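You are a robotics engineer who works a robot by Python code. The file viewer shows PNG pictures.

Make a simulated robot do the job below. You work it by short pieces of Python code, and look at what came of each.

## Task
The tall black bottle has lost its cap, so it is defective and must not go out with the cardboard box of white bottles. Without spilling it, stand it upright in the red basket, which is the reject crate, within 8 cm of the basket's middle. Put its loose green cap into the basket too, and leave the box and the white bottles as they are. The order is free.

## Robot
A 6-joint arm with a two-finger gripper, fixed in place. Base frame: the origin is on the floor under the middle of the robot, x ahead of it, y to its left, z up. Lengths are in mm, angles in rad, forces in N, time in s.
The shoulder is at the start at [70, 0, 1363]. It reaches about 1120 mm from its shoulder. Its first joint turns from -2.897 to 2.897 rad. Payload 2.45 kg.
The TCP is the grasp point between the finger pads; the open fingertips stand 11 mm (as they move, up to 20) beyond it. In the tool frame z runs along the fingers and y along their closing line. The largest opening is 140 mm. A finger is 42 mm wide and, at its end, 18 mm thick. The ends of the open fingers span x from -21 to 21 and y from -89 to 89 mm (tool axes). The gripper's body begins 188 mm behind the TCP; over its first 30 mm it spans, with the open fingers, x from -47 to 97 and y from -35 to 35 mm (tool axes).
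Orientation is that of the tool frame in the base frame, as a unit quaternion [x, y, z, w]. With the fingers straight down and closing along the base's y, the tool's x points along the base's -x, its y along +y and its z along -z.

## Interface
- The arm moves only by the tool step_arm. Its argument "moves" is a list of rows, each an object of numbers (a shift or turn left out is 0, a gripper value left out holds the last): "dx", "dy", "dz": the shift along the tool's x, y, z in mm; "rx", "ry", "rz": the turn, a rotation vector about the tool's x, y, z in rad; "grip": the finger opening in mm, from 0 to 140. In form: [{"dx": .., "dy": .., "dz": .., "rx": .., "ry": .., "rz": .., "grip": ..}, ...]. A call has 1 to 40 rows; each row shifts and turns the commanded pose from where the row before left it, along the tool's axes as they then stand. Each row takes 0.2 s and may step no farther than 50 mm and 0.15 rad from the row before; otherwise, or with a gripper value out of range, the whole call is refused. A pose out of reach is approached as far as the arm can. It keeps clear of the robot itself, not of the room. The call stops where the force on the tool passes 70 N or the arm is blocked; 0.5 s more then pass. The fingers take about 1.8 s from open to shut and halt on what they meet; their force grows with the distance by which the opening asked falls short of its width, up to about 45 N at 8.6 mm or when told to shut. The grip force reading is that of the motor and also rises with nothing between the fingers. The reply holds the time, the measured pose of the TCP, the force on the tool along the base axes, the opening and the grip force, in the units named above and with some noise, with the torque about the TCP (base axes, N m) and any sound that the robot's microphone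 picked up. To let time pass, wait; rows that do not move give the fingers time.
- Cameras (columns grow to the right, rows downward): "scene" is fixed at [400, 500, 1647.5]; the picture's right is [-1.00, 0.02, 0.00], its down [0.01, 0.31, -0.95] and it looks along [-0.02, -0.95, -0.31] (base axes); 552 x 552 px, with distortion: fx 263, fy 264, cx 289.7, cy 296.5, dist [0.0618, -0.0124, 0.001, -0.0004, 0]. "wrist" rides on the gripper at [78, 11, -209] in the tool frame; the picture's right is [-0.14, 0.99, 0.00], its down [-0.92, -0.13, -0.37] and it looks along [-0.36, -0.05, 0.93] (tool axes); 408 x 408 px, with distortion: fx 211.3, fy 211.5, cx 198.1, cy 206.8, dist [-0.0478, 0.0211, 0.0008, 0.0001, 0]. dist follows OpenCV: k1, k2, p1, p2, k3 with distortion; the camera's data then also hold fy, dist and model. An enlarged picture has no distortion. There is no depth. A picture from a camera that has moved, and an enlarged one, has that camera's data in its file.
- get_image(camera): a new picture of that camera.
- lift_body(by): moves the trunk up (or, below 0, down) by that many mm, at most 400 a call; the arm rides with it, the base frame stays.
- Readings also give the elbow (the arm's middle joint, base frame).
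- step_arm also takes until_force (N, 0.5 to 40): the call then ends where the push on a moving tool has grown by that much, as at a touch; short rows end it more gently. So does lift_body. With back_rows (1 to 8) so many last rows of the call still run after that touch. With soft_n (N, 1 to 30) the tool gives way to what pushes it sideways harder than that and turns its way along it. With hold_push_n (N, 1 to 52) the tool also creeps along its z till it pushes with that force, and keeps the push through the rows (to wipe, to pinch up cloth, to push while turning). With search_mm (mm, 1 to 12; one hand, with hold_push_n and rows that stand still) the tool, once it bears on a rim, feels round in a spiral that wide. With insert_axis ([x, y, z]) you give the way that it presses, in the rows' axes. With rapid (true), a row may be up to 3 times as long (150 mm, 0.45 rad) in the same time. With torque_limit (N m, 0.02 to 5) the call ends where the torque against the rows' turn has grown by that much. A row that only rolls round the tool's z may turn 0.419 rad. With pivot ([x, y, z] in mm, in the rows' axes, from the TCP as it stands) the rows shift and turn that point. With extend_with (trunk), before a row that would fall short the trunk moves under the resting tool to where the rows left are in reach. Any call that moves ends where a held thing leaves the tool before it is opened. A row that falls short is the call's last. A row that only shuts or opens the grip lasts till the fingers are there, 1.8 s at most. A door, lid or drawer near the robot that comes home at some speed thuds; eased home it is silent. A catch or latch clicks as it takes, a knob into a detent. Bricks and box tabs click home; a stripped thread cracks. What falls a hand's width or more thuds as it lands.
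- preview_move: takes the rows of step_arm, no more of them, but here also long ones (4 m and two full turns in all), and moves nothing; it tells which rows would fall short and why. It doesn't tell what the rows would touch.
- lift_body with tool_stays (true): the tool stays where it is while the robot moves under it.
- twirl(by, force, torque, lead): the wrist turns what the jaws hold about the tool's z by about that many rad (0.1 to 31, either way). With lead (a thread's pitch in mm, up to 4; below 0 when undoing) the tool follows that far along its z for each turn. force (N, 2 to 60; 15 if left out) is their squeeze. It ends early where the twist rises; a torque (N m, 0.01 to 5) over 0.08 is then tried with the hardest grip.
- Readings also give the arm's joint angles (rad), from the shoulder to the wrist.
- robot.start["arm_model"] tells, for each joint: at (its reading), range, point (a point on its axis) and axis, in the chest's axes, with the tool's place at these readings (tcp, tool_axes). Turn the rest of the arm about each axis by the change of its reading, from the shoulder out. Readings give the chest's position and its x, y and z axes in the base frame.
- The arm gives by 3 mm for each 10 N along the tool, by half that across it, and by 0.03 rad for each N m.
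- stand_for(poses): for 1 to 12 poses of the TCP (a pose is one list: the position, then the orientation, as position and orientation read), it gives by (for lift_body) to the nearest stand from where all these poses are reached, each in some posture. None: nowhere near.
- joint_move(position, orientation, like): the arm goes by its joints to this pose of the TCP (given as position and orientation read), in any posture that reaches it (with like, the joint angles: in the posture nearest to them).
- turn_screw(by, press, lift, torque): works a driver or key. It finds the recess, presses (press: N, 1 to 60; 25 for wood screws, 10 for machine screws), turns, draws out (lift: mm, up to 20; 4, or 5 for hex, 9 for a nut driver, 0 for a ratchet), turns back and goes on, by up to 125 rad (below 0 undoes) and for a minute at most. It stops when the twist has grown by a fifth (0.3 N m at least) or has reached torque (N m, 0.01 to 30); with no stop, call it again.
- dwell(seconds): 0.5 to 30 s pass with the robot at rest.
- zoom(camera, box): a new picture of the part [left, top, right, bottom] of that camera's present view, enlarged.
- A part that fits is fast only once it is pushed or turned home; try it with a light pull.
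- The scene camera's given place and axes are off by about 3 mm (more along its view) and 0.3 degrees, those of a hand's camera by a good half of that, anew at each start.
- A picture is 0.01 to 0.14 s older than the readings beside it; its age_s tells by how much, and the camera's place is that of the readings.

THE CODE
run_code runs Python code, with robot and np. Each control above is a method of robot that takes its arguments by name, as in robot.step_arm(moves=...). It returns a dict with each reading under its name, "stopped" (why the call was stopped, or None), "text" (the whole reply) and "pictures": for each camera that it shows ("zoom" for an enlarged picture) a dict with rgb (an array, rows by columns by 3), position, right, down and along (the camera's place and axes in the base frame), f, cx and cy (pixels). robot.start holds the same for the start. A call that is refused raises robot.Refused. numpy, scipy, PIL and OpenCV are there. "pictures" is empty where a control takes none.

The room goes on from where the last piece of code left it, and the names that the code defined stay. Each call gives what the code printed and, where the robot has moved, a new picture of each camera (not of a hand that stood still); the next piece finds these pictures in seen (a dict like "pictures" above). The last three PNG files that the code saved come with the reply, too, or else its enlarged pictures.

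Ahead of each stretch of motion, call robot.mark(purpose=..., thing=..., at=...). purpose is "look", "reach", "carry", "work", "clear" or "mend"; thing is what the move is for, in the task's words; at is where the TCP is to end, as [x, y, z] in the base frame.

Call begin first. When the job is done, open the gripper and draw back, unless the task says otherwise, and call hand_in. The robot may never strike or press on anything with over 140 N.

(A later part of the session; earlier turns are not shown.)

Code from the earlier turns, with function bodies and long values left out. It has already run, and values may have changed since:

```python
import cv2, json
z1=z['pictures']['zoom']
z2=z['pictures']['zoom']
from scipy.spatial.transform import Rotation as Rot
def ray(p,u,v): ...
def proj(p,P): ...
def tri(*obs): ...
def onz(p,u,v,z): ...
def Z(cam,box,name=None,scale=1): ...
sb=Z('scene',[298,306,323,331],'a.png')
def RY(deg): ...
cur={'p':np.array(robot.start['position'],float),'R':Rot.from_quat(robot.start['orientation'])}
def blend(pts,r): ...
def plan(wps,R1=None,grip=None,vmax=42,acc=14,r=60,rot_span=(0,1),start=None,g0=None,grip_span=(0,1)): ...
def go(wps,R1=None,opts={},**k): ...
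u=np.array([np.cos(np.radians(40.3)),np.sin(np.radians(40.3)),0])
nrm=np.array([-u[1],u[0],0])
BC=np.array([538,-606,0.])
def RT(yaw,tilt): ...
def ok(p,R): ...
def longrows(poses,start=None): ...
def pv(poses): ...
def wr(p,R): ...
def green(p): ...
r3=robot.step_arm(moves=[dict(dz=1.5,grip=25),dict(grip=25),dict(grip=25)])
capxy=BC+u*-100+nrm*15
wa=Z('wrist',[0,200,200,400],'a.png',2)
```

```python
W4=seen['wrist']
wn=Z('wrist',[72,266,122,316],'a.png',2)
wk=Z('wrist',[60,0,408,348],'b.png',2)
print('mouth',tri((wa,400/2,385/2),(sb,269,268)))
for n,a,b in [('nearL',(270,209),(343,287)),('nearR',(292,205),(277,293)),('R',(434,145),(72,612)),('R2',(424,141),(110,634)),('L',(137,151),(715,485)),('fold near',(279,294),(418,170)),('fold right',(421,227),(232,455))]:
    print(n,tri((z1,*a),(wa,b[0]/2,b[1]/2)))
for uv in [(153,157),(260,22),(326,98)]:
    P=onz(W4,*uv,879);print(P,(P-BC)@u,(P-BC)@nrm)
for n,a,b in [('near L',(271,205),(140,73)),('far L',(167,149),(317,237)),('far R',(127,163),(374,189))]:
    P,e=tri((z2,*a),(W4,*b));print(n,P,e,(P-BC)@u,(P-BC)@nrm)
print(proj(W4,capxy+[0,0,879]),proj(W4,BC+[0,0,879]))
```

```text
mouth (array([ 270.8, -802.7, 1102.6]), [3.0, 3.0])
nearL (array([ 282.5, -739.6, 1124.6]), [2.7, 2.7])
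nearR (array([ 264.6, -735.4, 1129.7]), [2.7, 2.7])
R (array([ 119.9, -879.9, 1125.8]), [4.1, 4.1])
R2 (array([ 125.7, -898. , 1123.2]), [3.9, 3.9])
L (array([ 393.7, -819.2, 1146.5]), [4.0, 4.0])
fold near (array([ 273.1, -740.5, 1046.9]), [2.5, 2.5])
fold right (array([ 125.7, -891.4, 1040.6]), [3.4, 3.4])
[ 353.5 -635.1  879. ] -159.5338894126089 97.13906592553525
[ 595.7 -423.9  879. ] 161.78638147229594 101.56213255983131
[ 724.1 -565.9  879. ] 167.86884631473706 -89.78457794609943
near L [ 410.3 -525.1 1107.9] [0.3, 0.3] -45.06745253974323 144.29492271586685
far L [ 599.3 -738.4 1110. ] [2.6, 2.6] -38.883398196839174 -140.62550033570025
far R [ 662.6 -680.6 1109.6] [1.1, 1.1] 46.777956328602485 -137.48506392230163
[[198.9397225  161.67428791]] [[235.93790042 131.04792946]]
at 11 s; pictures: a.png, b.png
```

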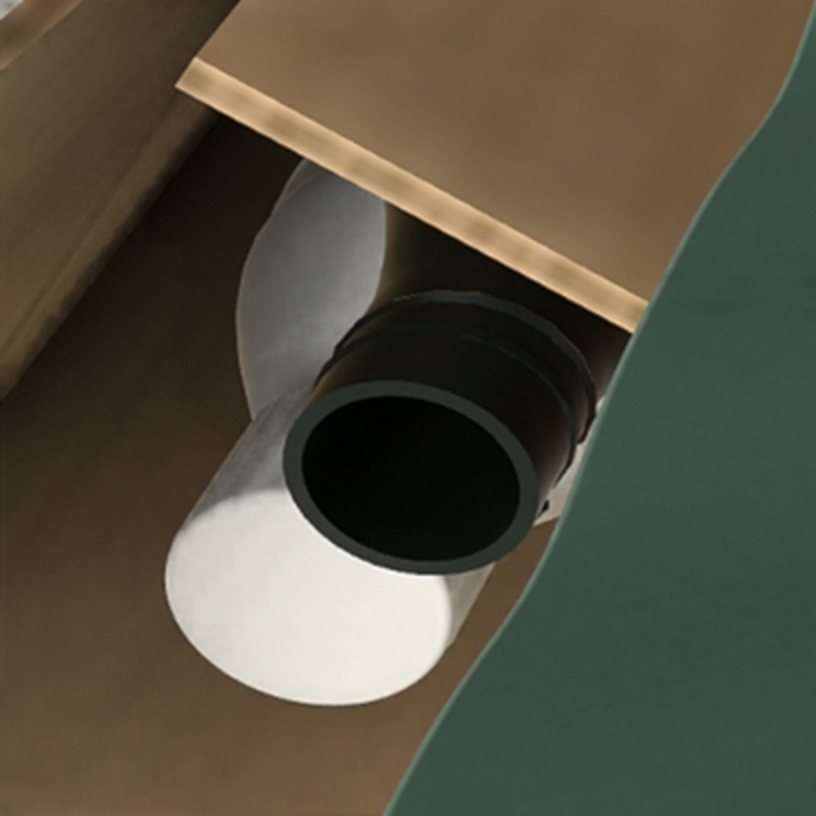

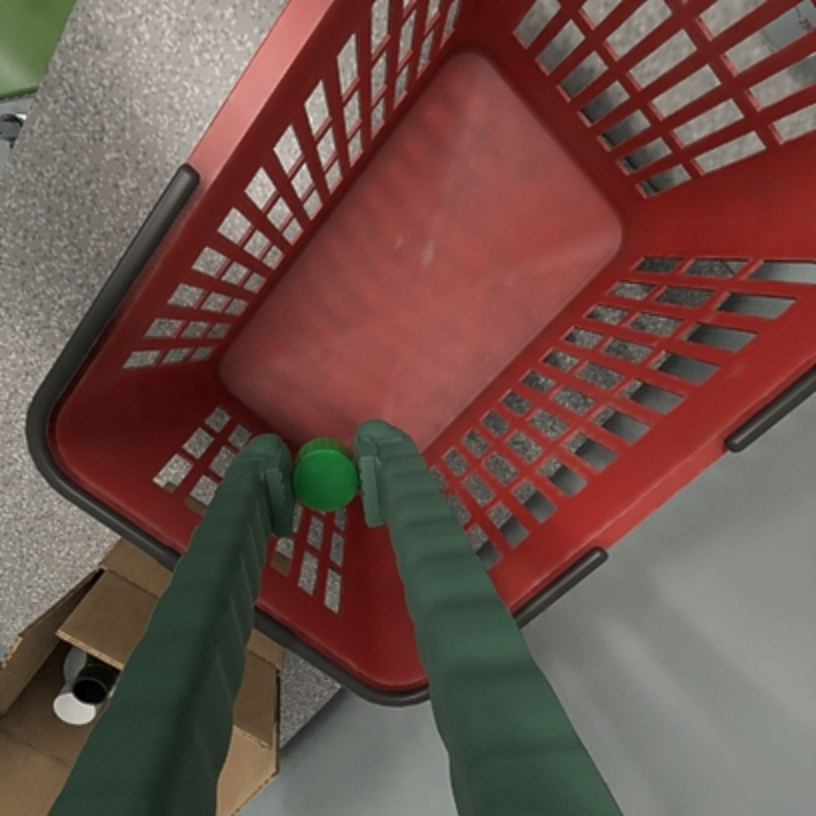

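```python
r5=go([capxy+[0,0,914]],vmax=36,acc=12)
if not r5['stopped']:
    r5=go([capxy+[0,0,896]],vmax=2.5,acc=4,opts=dict(until_force=2.5))
w5=Z('wrist',[140,145,260,265],'a.png')
s5=Z('scene',[245,300,325,380],'b.png')
```

```text
9 rows; target [ 452.  -659.2  914. ]
clock: 13.3
position: [452.4, -658.0, 913.8]
orientation: [0.707, 0.707, 0.001, 0.001]
force: [-0.5, -0.2, -0.5]
torque: [0.0, -0.01, -0.01]
opening: 30.8
grasp_force: 23.8
joint angles: [1.045, 1.368, 0.0, 0.777, 0.0, 0.993, 0.525]
elbow: [280.6, -360.0, 1405.6]
joints allow a turn about the tool's z of: [2.443, -3.491]
trunk travel left (down, up): [-173.0, 57.0]
chest position: [40.3, -0.0, 1363.0]
chest axes: [[1.0, 0.0, -0.0001], [0.0, 1.0, 0.0], [0.0001, 0.0, 1.0]]
8 rows; target [ 452.  -659.2  896. ]
clock: 15.6
position: [451.4, -658.2, 897.0]
orientation: [0.707, 0.707, 0.001, 0.001]
force: [-0.3, 0.6, 1.4]
torque: [-0.01, 0.02, 0.02]
opening: 30.8
grasp_force: 24.1
joint angles: [1.045, 1.4, 0.0, 0.749, 0.0, 0.99, 0.525]
elbow: [276.7, -363.2, 1393.6]
joints allow a turn about the tool's z of: [2.443, -3.491]
trunk travel left (down, up): [-173.0, 57.0]
chest position: [40.2, 0.1, 1363.0]
chest axes: [[1.0, 0.0, 0.0], [0.0, 1.0, -0.0001], [0.0, 0.0001, 1.0]]
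stopped in row 8: the force on the tool changed by as much as was asked; the commanded pose now lies on the row's line, as far along as the tool got
at 16 s; pictures: scene, wrist, a.png, b.png
```

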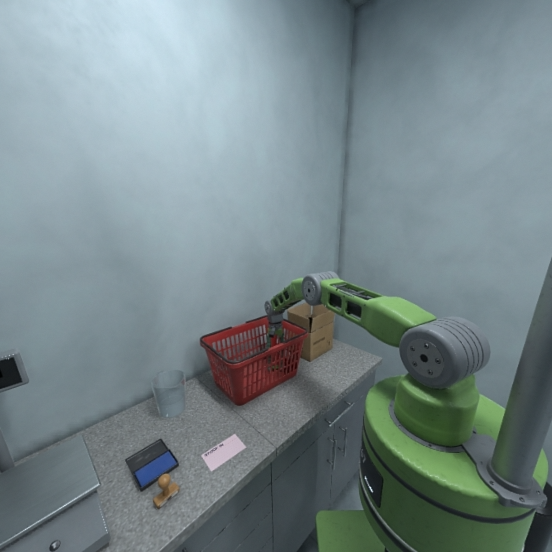

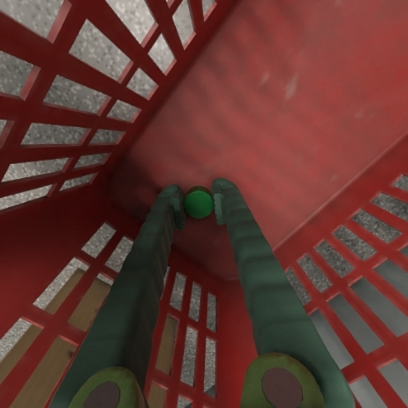

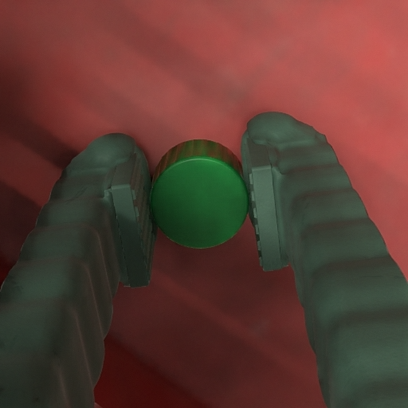

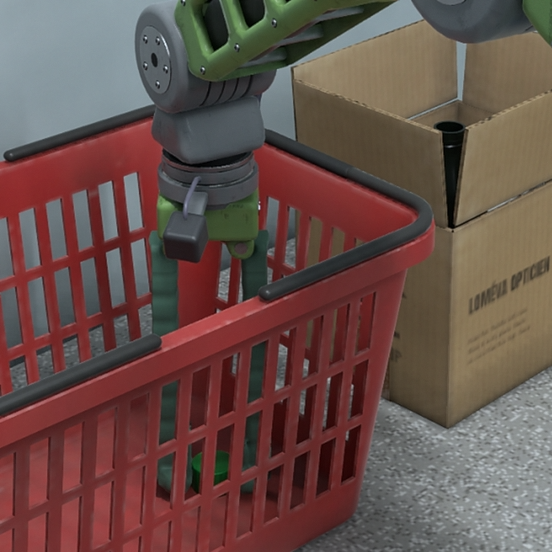

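```python
RB=RT(-45,22)
cur['p']=np.array([452,-659.2,897.]);cur['R']=RY(-90)
wps=[capxy+[0,0,1205],[270,-803,1205],[270,-803,1165]]
rows,P,_=plan(wps,RB,r=[90,40],rot_span=(.33,.97))
print(P.round());t=robot.preview_move(moves=rows)['text'];print(t)
if t.startswith('every'):
    robot.mark(purpose='clear',thing='green cap',at=[452,-659,897])
    print(robot.step_arm(moves=[dict(grip=44)])['opening'])
    robot.mark(purpose='reach',thing='tall black bottle',at=[270,-803,1085])
    r6=go(wps,RB,r=[90,40],rot_span=(.33,.97))
    w6=Z('wrist',[120,110,280,270],'a.png',2)
    s6=Z('scene',[285,275,345,335],'b.png')
```

```text
[[ 452. -659.  906.]
 [ 452. -659.  929.]
 [ 452. -659.  964.]
 [ 452. -659. 1004.]
 [ 452. -659. 1044.]
 [ 452. -659. 1083.]
 [ 452. -659. 1123.]
 [ 445. -664. 1161.]
 [ 426. -680. 1191.]
 [ 397. -703. 1204.]
 [ 365. -728. 1205.]
 [ 334. -752. 1205.]
 [ 303. -777. 1205.]
 [ 277. -797. 1194.]
 [ 270. -803. 1174.]
 [ 270. -803. 1165.]]
every row is in reach
44.2
16 rows; target [ 270. -803. 1165.]
clock: 20.2
position: [270.1, -801.6, 1165.1]
orientation: [0.377, 0.906, -0.071, 0.177]
force: [0.0, -0.1, 1.5]
torque: [0.01, 0.01, 0.0]
opening: 44.2
grasp_force: 0.1
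joint angles: [1.414, 0.935, 0.0, 1.045, 0.297, 0.866, -0.785]
elbow: [126.6, -350.3, 1578.0]
joints allow a turn about the tool's z of: [3.665, -2.094]
trunk travel left (down, up): [-173.0, 57.0]
chest position: [40.2, 0.2, 1363.0]
chest axes: [[1.0, -0.0001, 0.0], [0.0001, 1.0, -0.0002], [0.0, 0.0002, 1.0]]
at 20 s; pictures: scene, wrist, a.png, b.png
```

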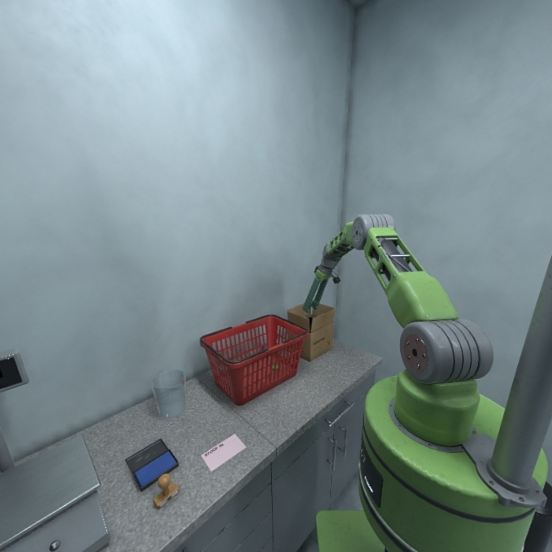

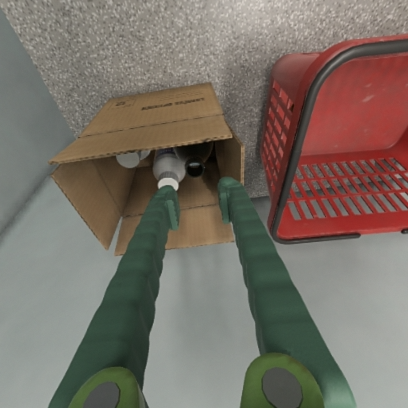

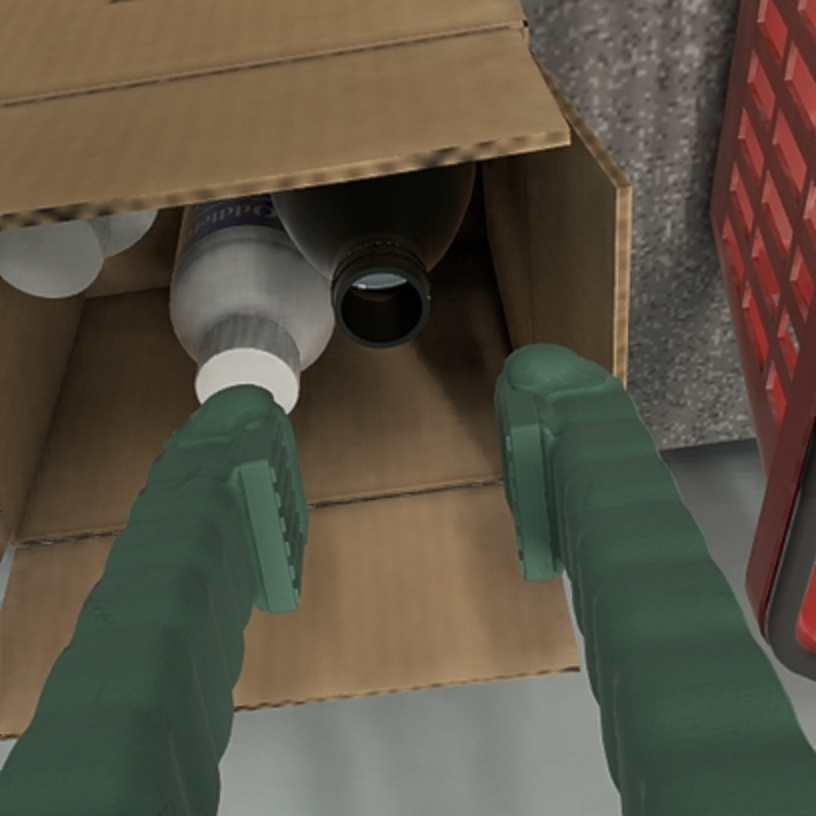

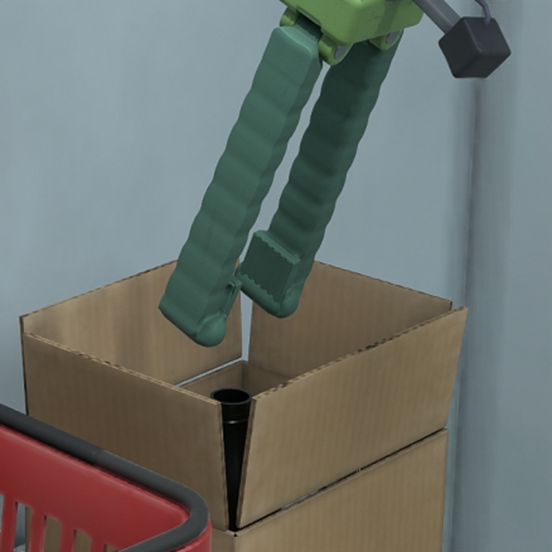

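```python
W6=seen['wrist']
ub=np.array([.7071,.7071,0]);nb=np.array([-.7071,.7071,0])
m_w6=(w6,382/2,308/2);m_wn=(wn,412/2,478/2);m_s=(sb,269,268)
print(tri(m_w6,m_wn),tri(m_w6,m_s),tri(m_w6,m_wn,m_s))
M=tri(m_w6,m_wn)[0]
def rel(P): P=np.array(P)-M;return 'u %.1f n %.1f z %.1f'%(P@ub,P@nb,P[2])
for n,a,b in [('side flap near top inner',(616,186),(343,288)),('near flap top inner',(570,145),(281,294)),('fold corner',(526,24),(418,170)),('white cap top',(247,385),(375,413))]:
    X,e=tri((w6,a[0]/2,a[1]/2),(wa,b[0]/2,b[1]/2));print(n,X,e,rel(X))
zt=1127
for uv,zz in [((616,186),zt),((613,375),zt),((570,145),zt),((0,228),zt),((382,176),zt),((545,330),1046),((505,481),1046),((15,546),1046)]:
    print(uv,rel(onz(w6,uv[0]/2,uv[1]/2,zz)))
print('dia',92/2/w6['f']*np.dot(M-w6['position'],w6['along']))
print('body dia',200/2/w6['f']*np.dot(M-[0,0,90]-w6['position'],w6['along']))
print('axis',proj(w6,[M-[0,0,d] for d in (0,20,40,60,90,120)])*2)
w6b=Z('wrist',[165,130,225,190],'a.png',2)
s6b=Z('scene',[298,300,328,330],'b.png',2)
```

```text
(array([ 270.1, -805.4, 1096.6]), [0.5, 0.5]) (array([ 267.8, -801.6, 1104.6]), [1.4, 1.4]) (array([ 269.6, -804.1, 1101.1]), [1.9, 3.0, 3.3])
side flap near top inner [ 282.4 -739.8 1120.4] [1.0, 1.0] u 55.1 n 37.7 z 23.8
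near flap top inner [ 265.2 -737.  1125.2] [0.2, 0.2] u 44.9 n 51.8 z 28.6
fold corner [ 272.1 -740.8 1041.1] [1.5, 1.5] u 47.1 n 44.3 z -55.5
white cap top [ 250.9 -834.1 1095.1] [11.0, 11.0] u -33.9 n -6.7 z -1.5
(616, 186) u 54.1 n 42.4 z 30.4
(613, 375) u 54.0 n -7.4 z 30.4
(570, 145) u 44.6 n 53.0 z 30.4
(0, 228) u -74.0 n 53.2 z 30.4
(382, 176) u 6.1 n 52.3 z 30.4
(545, 330) u 48.7 n -50.0 z -50.6
(505, 481) u 31.7 n -114.6 z -50.6
(15, 546) u -153.0 n -114.7 z -50.6
dia 23.870507953260468
body dia 64.17793441387111
axis [[381.64531493 309.97708001]
 [378.42778155 268.88125302]
 [375.51657206 231.6979366 ]
 [372.86992905 197.89378585]
 [369.32216833 152.58014223]
 [366.20001301 112.70252793]]
at 20 s; pictures: a.png, b.png
```

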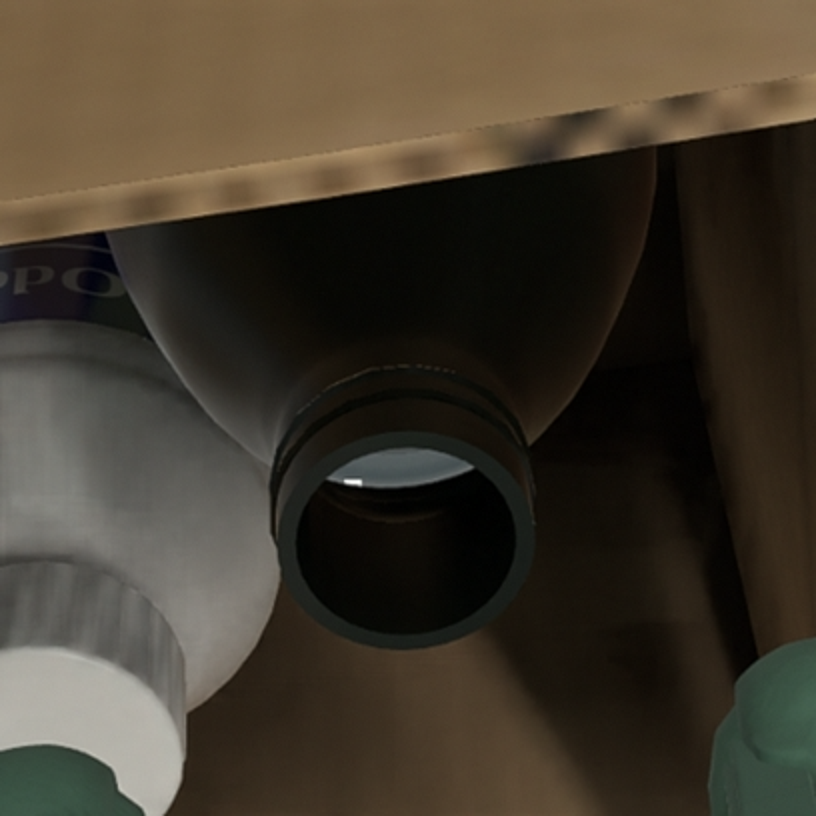

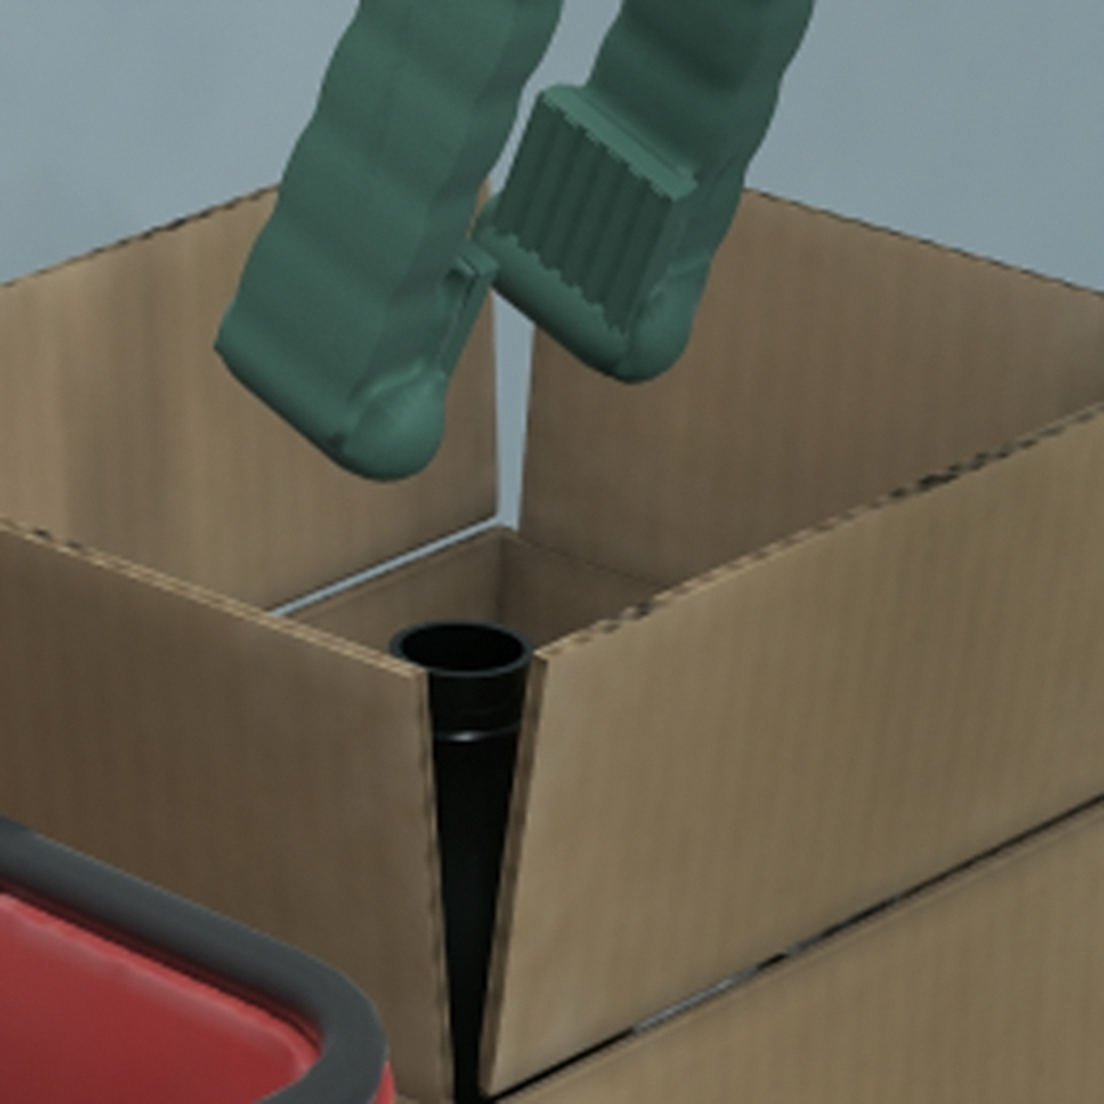

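```python
X,e=tri((w6,48/2,258/2),(wa,375/2,413/2));print('white 2',X,e,rel(X))
print('white 1',rel(onz(w6,247/2,385/2,X[2])))
for zz in (X[2],1060,1080):
    Q=onz(w6,247/2,385/2,zz);print(zz,rel(Q),104/2/w6['f']*np.dot(Q-w6['position'],w6['along']),proj(s6b,Q)*2)
print('white2 dia',108/2/w6['f']*np.dot(X-w6['position'],w6['along']))
Pm=np.array(r6['position']);Rm=Rot.from_quat(r6['orientation'])
pr=proj(s6b,Pm+Rm.apply([12,0,9]))[0];off=pr-np.array([521,378])/2;print(off)
print(tri(m_w6,(s6b,461/2+off[0],649/2+off[1])))
G=np.array([270,-805.5,1088.]);BM=np.array([538,-602,0.])
for yaw in (-45,-60,-70):
    R=RT(yaw,22);print(yaw,wr(G+[0,0,285],R),pv([(G,RB),(G+[0,0,200],RB),(G+[0,0,285],R),(BM+[0,0,1373],R),(BM+[0,0,1088],R)]))
```

```text
white 2 [ 201.3 -882.4 1030.6] [1.6, 1.6] u -103.1 n -5.8 z -66.0
white 1 u -54.2 n -66.9 z -66.0
1030.6 u -54.2 n -66.9 z -66.0 36.43866973237845 [[351.31220099 836.32163017]]
1060 u -47.7 n -45.0 z -36.6 32.848085412740296 [[423.48426925 731.29344716]]
1080 u -43.3 n -30.2 z -16.6 30.406451187335097 [[474.06180516 657.55326326]]
white2 dia 33.80917203166228
[-12.93206505  11.59201018]
(array([ 271.2, -805.2, 1097.9]), [1.8, 1.8])
-45 792 every row is in reach
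-60 778 every row is in reach
-70 774 every row is in reach
at 20 s; pictures: scene, wrist
```

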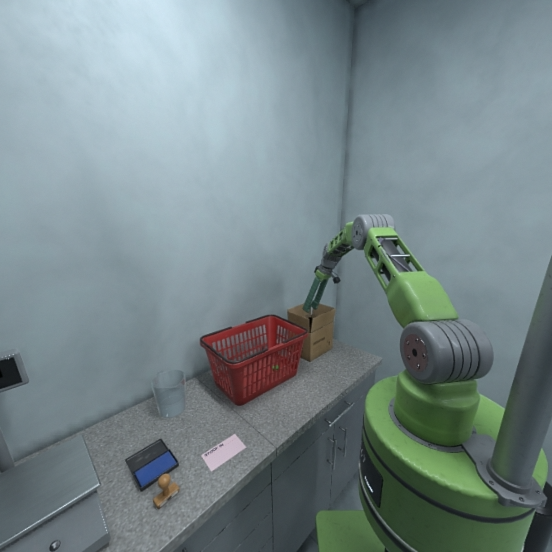

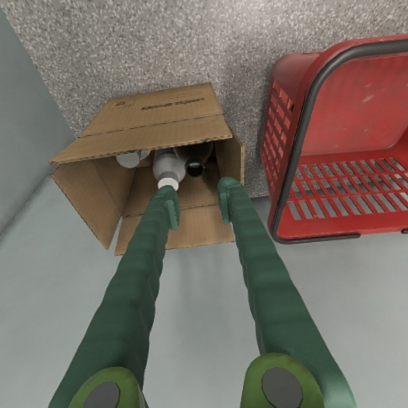

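```python
robot.mark(purpose='reach',thing='tall black bottle',at=[270,-806,1088])
r7=go([[270,-806.5,1135],[270,-806.5,1088]],grip=39,vmax=10,acc=6,r=15,opts=dict(until_force=4))
w7=Z('wrist',[140,135,270,265],'a.png',2)
s7=Z('scene',[298,300,328,330],'b.png')
```

```text
9 rows; target [ 270.  -806.5 1088. ]
clock: 23.7
position: [270.1, -805.0, 1088.2]
orientation: [0.377, 0.906, -0.071, 0.177]
force: [-0.7, 0.1, -0.4]
torque: [0.01, -0.01, -0.03]
opening: 39.3
grasp_force: 0.1
joint angles: [1.414, 1.031, 0.0, 1.065, 0.332, 0.756, -0.834]
elbow: [129.5, -372.1, 1542.8]
joints allow a turn about the tool's z of: [3.84, -2.094]
trunk travel left (down, up): [-173.0, 57.0]
chest position: [40.2, -0.1, 1363.0]
chest axes: [[1.0, 0.0, 0.0], [0.0, 1.0, 0.0001], [0.0, -0.0001, 1.0]]
at 24 s; pictures: scene, wrist, a.png, b.png
```

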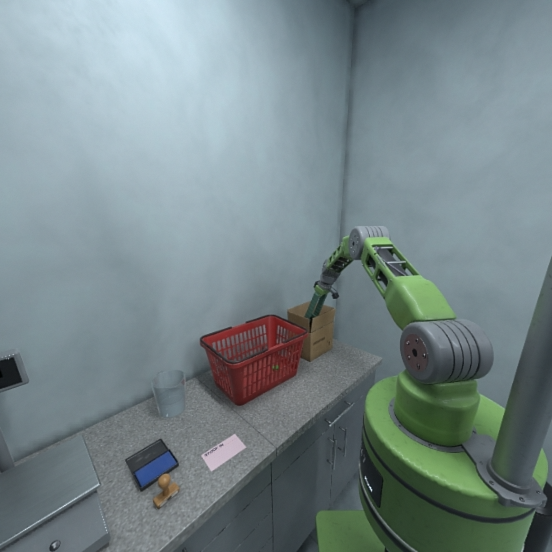

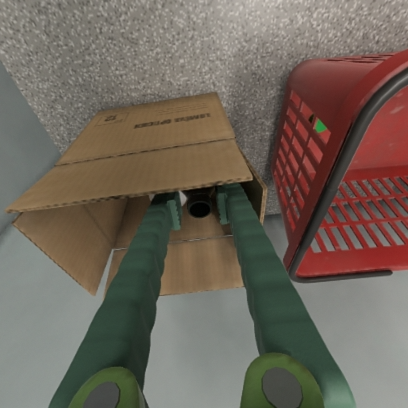

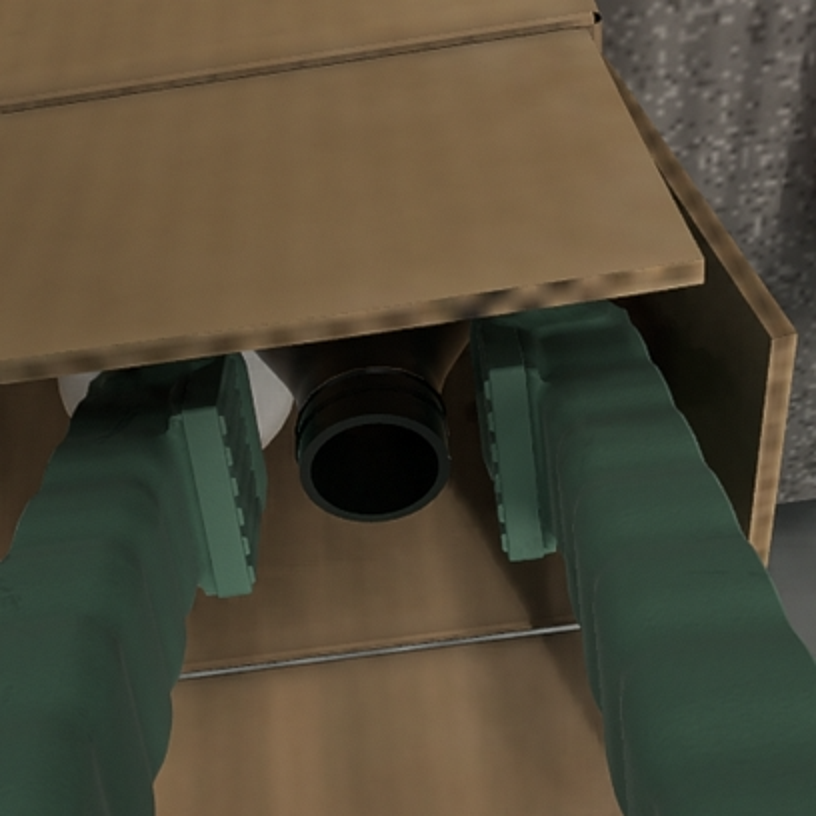

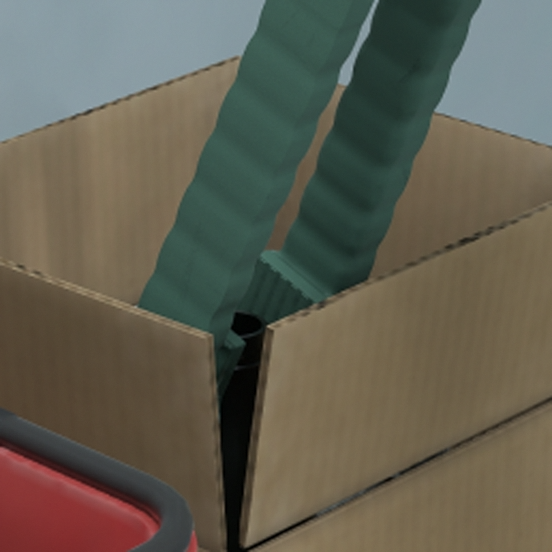

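```python
X,e=tri(m_w6,m_wn,(w7,375/2,467/2));print(X,e,Rot.from_quat(r7['orientation']).inv().apply(X-np.array(r7['position'])).round(1))
r8=robot.step_arm(moves=[dict(grip=12)]*4);print(r8['text'])
w8=Z('wrist',[140,135,270,265],'a.png',2)
s8=Z('scene',[298,300,328,330],'b.png')
```

```text
[ 270.3 -805.2 1097.1] [0.8, 0.4, 0.5] [-3.6  0.  -8.1]
clock: 25.4
position: [269.9, -805.3, 1088.9]
orientation: [0.377, 0.906, -0.072, 0.177]
force: [0.1, 0.4, 0.5]
mean force: [0.07, 0.29, -0.1]
torque: [-0.01, 0.03, -0.01]
opening: 27.1
grasp_force: 44.7
joint angles: [1.414, 1.03, 0.0, 1.066, 0.33, 0.756, -0.834]
elbow: [128.8, -370.5, 1545.9]
joints allow a turn about the tool's z of: [3.84, -2.094]
trunk travel left (down, up): [-173.0, 57.0]
chest position: [40.2, -0.0, 1363.0]
chest axes: [[1.0, 0.0, 0.0], [0.0, 1.0, 0.0], [0.0, 0.0, 1.0]]
at 25 s; pictures: scene, wrist, a.png, b.png
```

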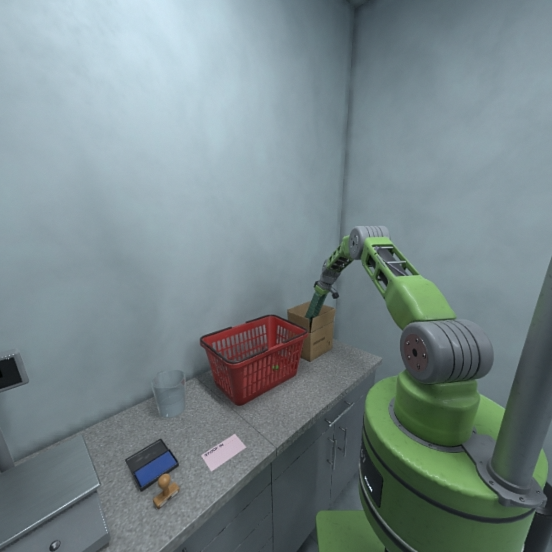

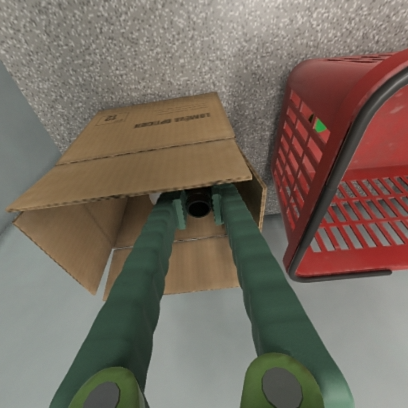

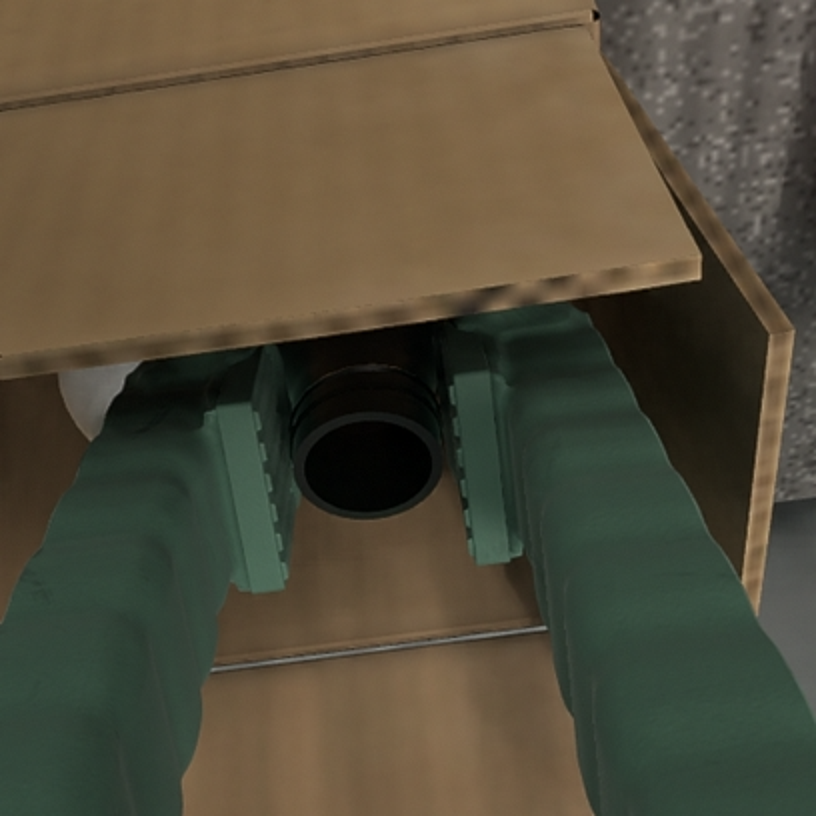

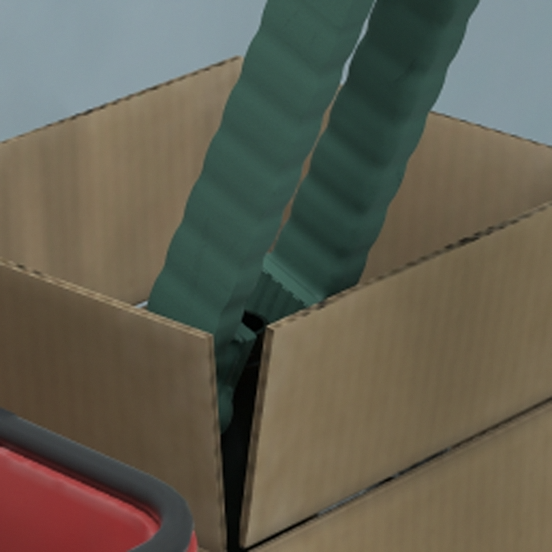

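```python
robot.mark(purpose='carry',thing='tall black bottle',at=[540,-600,1088])
r9=go([[270,-806.5,1128]],vmax=12,acc=4)
w9=Z('wrist',[140,135,270,265],'a.png',2)
s9=Z('scene',[298,300,328,330],'b.png')
```

```text
6 rows; target [ 270.  -806.5 1128. ]
clock: 26.9
position: [269.8, -806.8, 1128.8]
orientation: [0.377, 0.906, -0.071, 0.177]
force: [0.3, -0.4, -4.6]
torque: [0.0, -0.01, 0.01]
opening: 25.2
grasp_force: 44.7
joint angles: [1.414, 0.983, 0.0, 1.049, 0.311, 0.819, -0.806]
elbow: [128.2, -363.4, 1559.9]
joints allow a turn about the tool's z of: [3.665, -2.094]
trunk travel left (down, up): [-173.0, 57.0]
chest position: [40.3, -0.3, 1363.0]
chest axes: [[1.0, 0.0, -0.0001], [0.0, 1.0, 0.0003], [0.0001, -0.0003, 1.0]]
at 27 s; pictures: scene, wrist, a.png, b.png
```

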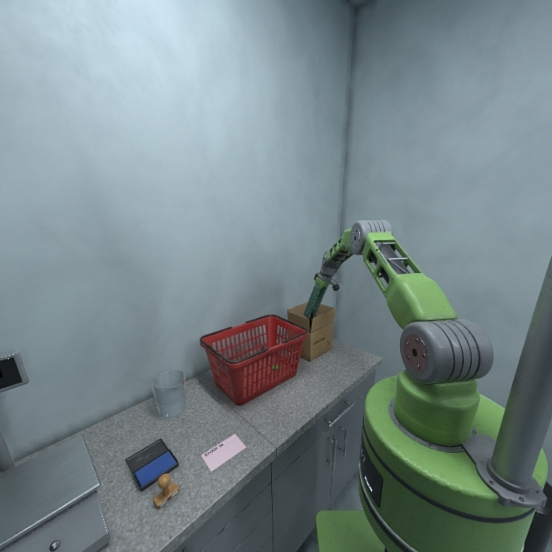

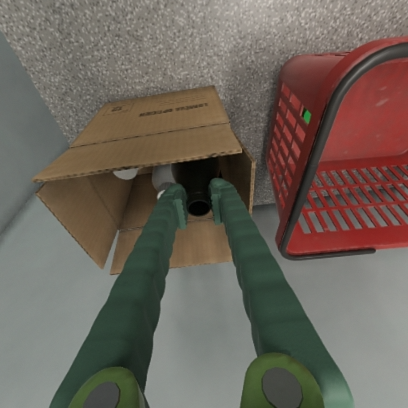

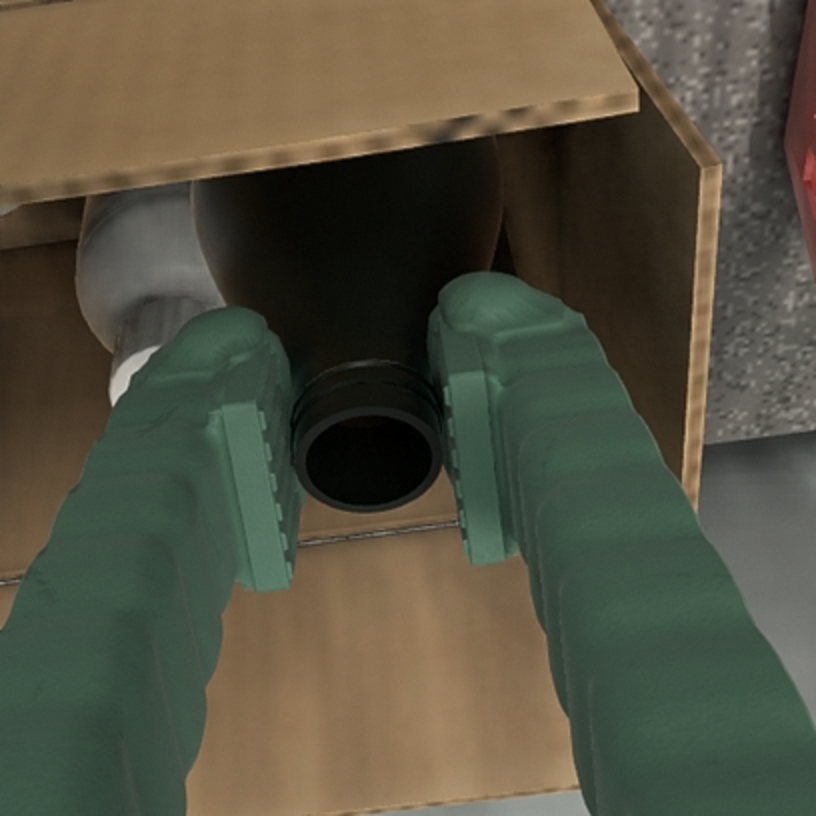

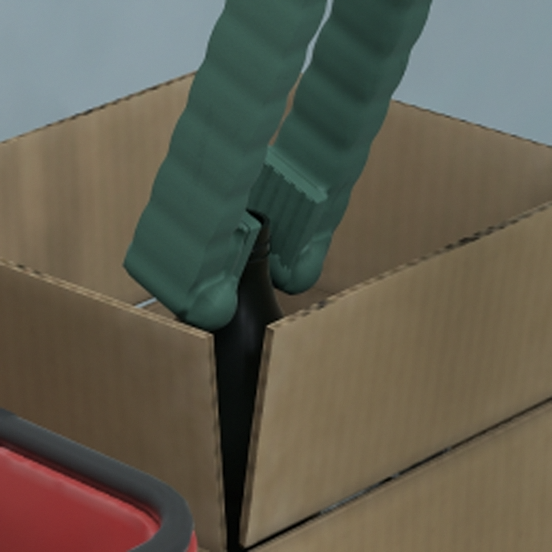

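```python
import time
RC=RT(-63,22)
wps=[[270,-806.5,1385],BM+[0,0,1385],BM+[0,0,1108]]
kw=dict(r=[38,110],rot_span=(.03,.27),vmax=27,acc=5)
rows,P,_=plan(wps,RC,**kw)
print(len(rows));print(P.round()[7:26])
t=robot.preview_move(moves=rows)['text'];print(t)
time.sleep(0.6)
zz=robot.zoom(camera='wrist',box=[140,135,270,265]);w9b=zz['pictures']['zoom']
def shift(a,b):
    A=cv2.cvtColor(a['rgb'],cv2.COLOR_RGB2GRAY);B=cv2.cvtColor(b['rgb'],cv2.COLOR_RGB2GRAY)
    m=cv2.matchTemplate(B[160:275,135:235],A[180:250,155:215],cv2.TM_CCOEFF_NORMED);_,v,_,l=cv2.minMaxLoc(m);return l[0]-20,l[1]-20,v
sh=shift(w9,w9b);print(sh,zz.get('clock'),zz.get('opening'))
if t.startswith('every') and abs(sh[1])<=1 and len(rows)<=40:
    r10=go(wps,RC,**kw)
    w10=Z('wrist',[140,135,270,265],'a.png',2);print(shift(w9,w10))
    s10=Z('scene',[195,285,315,405],'b.png',2)
```

```text
36
[[ 270. -806. 1273.]
 [ 270. -806. 1299.]
 [ 270. -806. 1325.]
 [ 270. -806. 1352.]
 [ 278. -801. 1376.]
 [ 297. -786. 1385.]
 [ 318. -770. 1385.]
 [ 338. -754. 1385.]
 [ 359. -738. 1385.]
 [ 380. -722. 1385.]
 [ 401. -706. 1385.]
 [ 422. -690. 1385.]
 [ 443. -675. 1385.]
 [ 464. -659. 1384.]
 [ 484. -643. 1380.]
 [ 504. -628. 1370.]
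 [ 520. -616. 1353.]
 [ 530. -608. 1330.]
 [ 536. -603. 1305.]]
every row is in reach
(0, 0, 0.9956942796707153) None None
36 rows; target [ 538. -602. 1108.]
clock: 34.4
position: [538.4, -601.9, 1108.3]
orientation: [0.514, 0.836, -0.098, 0.164]
force: [-1.2, 0.3, -5.8]
torque: [-0.01, -0.02, -0.01]
opening: 24.6
grasp_force: 44.9
joint angles: [0.876, 0.799, 0.0, 1.478, -0.169, 0.492, 0.358]
elbow: [279.9, -250.2, 1623.6]
joints allow a turn about the tool's z of: [2.618, -3.316]
trunk travel left (down, up): [-173.0, 57.0]
chest position: [40.4, -0.2, 1363.0]
chest axes: [[1.0, 0.0, -0.0002], [0.0, 1.0, 0.0002], [0.0002, -0.0002, 1.0]]
(0, -1, 0.9245010018348694)
at 34 s; pictures: scene, wrist, a.png, b.png
```

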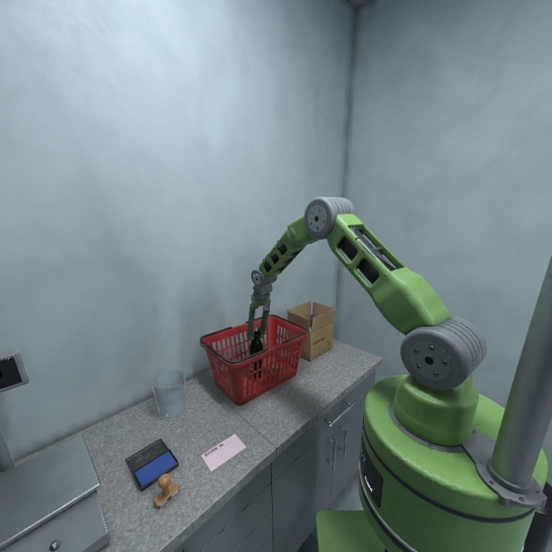

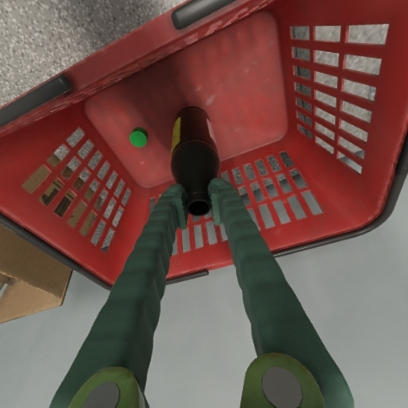

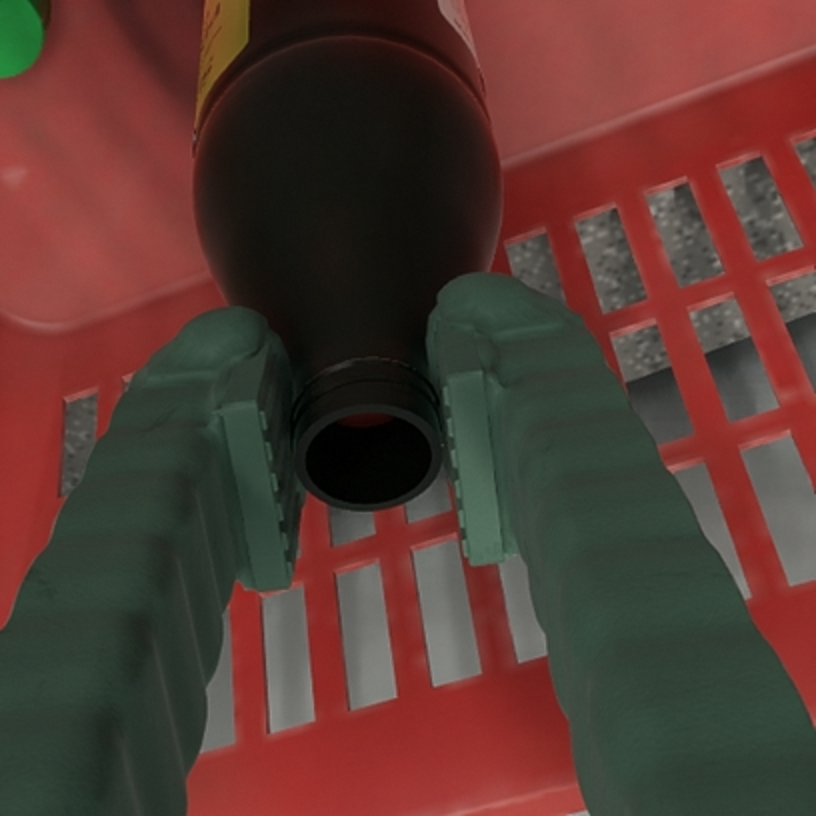

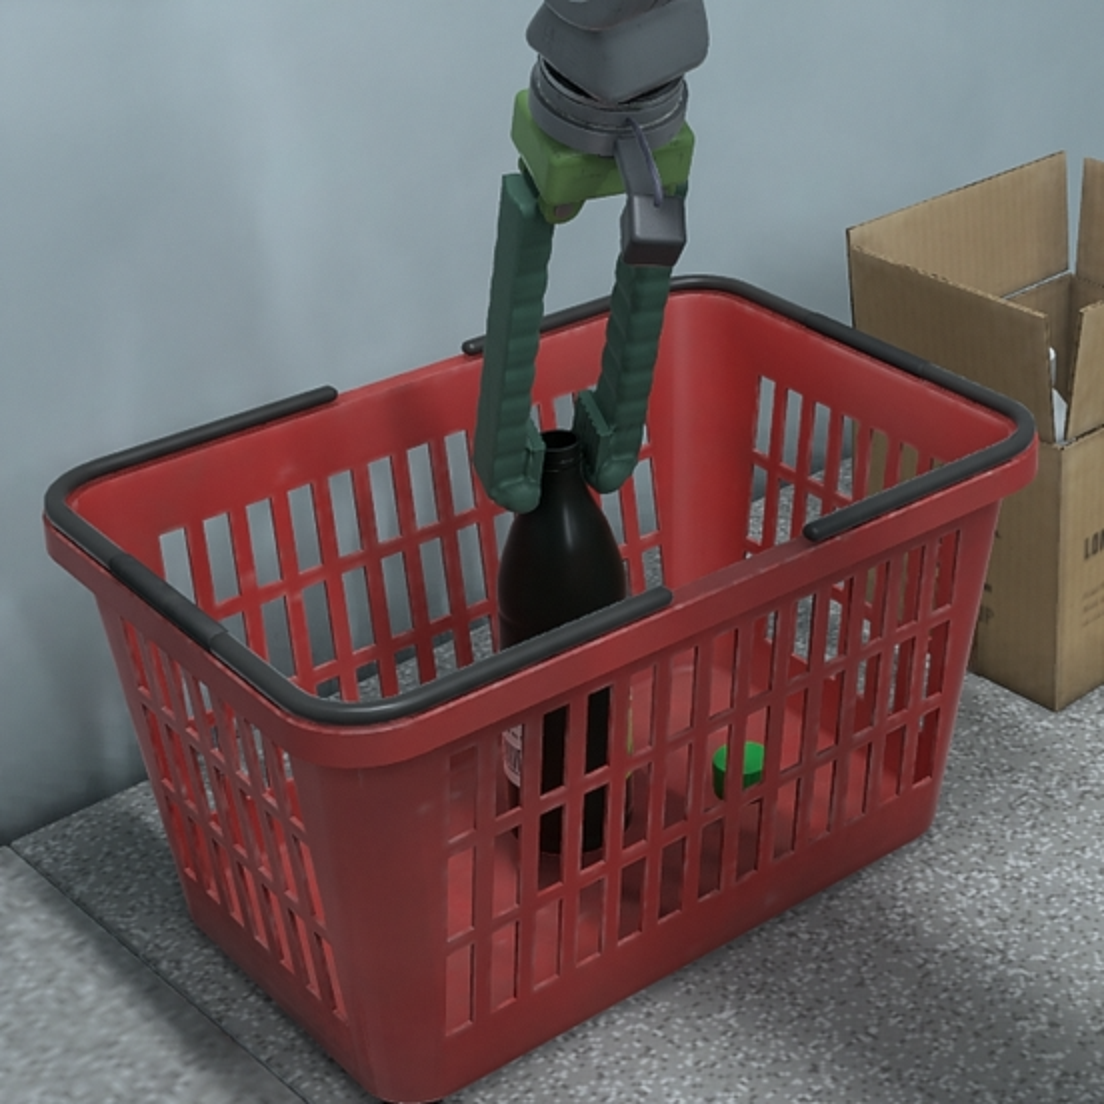

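```python
Pm=np.array(r10['position'])
print(proj(s10,[Pm+[0,0,7],Pm-[0,0,90],Pm-[0,0,215]])*2, proj(seen['wrist'],[Pm+[0,0,7],Pm-[0,0,215],Pm-[0,0,215]+RY(-63).apply([28,0,0])]))
r11=go([BM+[0,0,1084]],vmax=2,acc=4,opts=dict(until_force=4))
w11=Z('wrist',[125,90,275,240],'a.png',2)
s11=Z('scene',[225,320,295,390],'b.png')
```

```text
[[553.21672035 448.3885194 ]
 [560.83181943 621.50447026]
 [570.12045599 832.66536707]] [[198.55303418 208.29490468]
 [191.51218899 123.62255453]
 [189.11806377 107.8493126 ]]
12 rows; target [ 538. -602. 1084.]
clock: 37.4
position: [538.9, -601.4, 1090.4]
orientation: [0.514, 0.836, -0.098, 0.164]
force: [0.6, 0.8, -1.8]
torque: [0.02, -0.03, 0.0]
opening: 24.6
grasp_force: 45.3
joint angles: [0.876, 0.831, 0.0, 1.475, -0.173, 0.468, 0.365]
elbow: [283.5, -256.2, 1612.2]
joints allow a turn about the tool's z of: [2.618, -3.316]
trunk travel left (down, up): [-173.0, 57.0]
chest position: [40.4, -0.1, 1363.0]
chest axes: [[1.0, 0.0, -0.0002], [0.0, 1.0, 0.0001], [0.0002, -0.0001, 1.0]]
stopped in row 12: the force on the tool changed by as much as was asked; the commanded pose now lies on the row's line, as far along as the tool got
at 37 s; pictures: scene, wrist, a.png, b.png
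```

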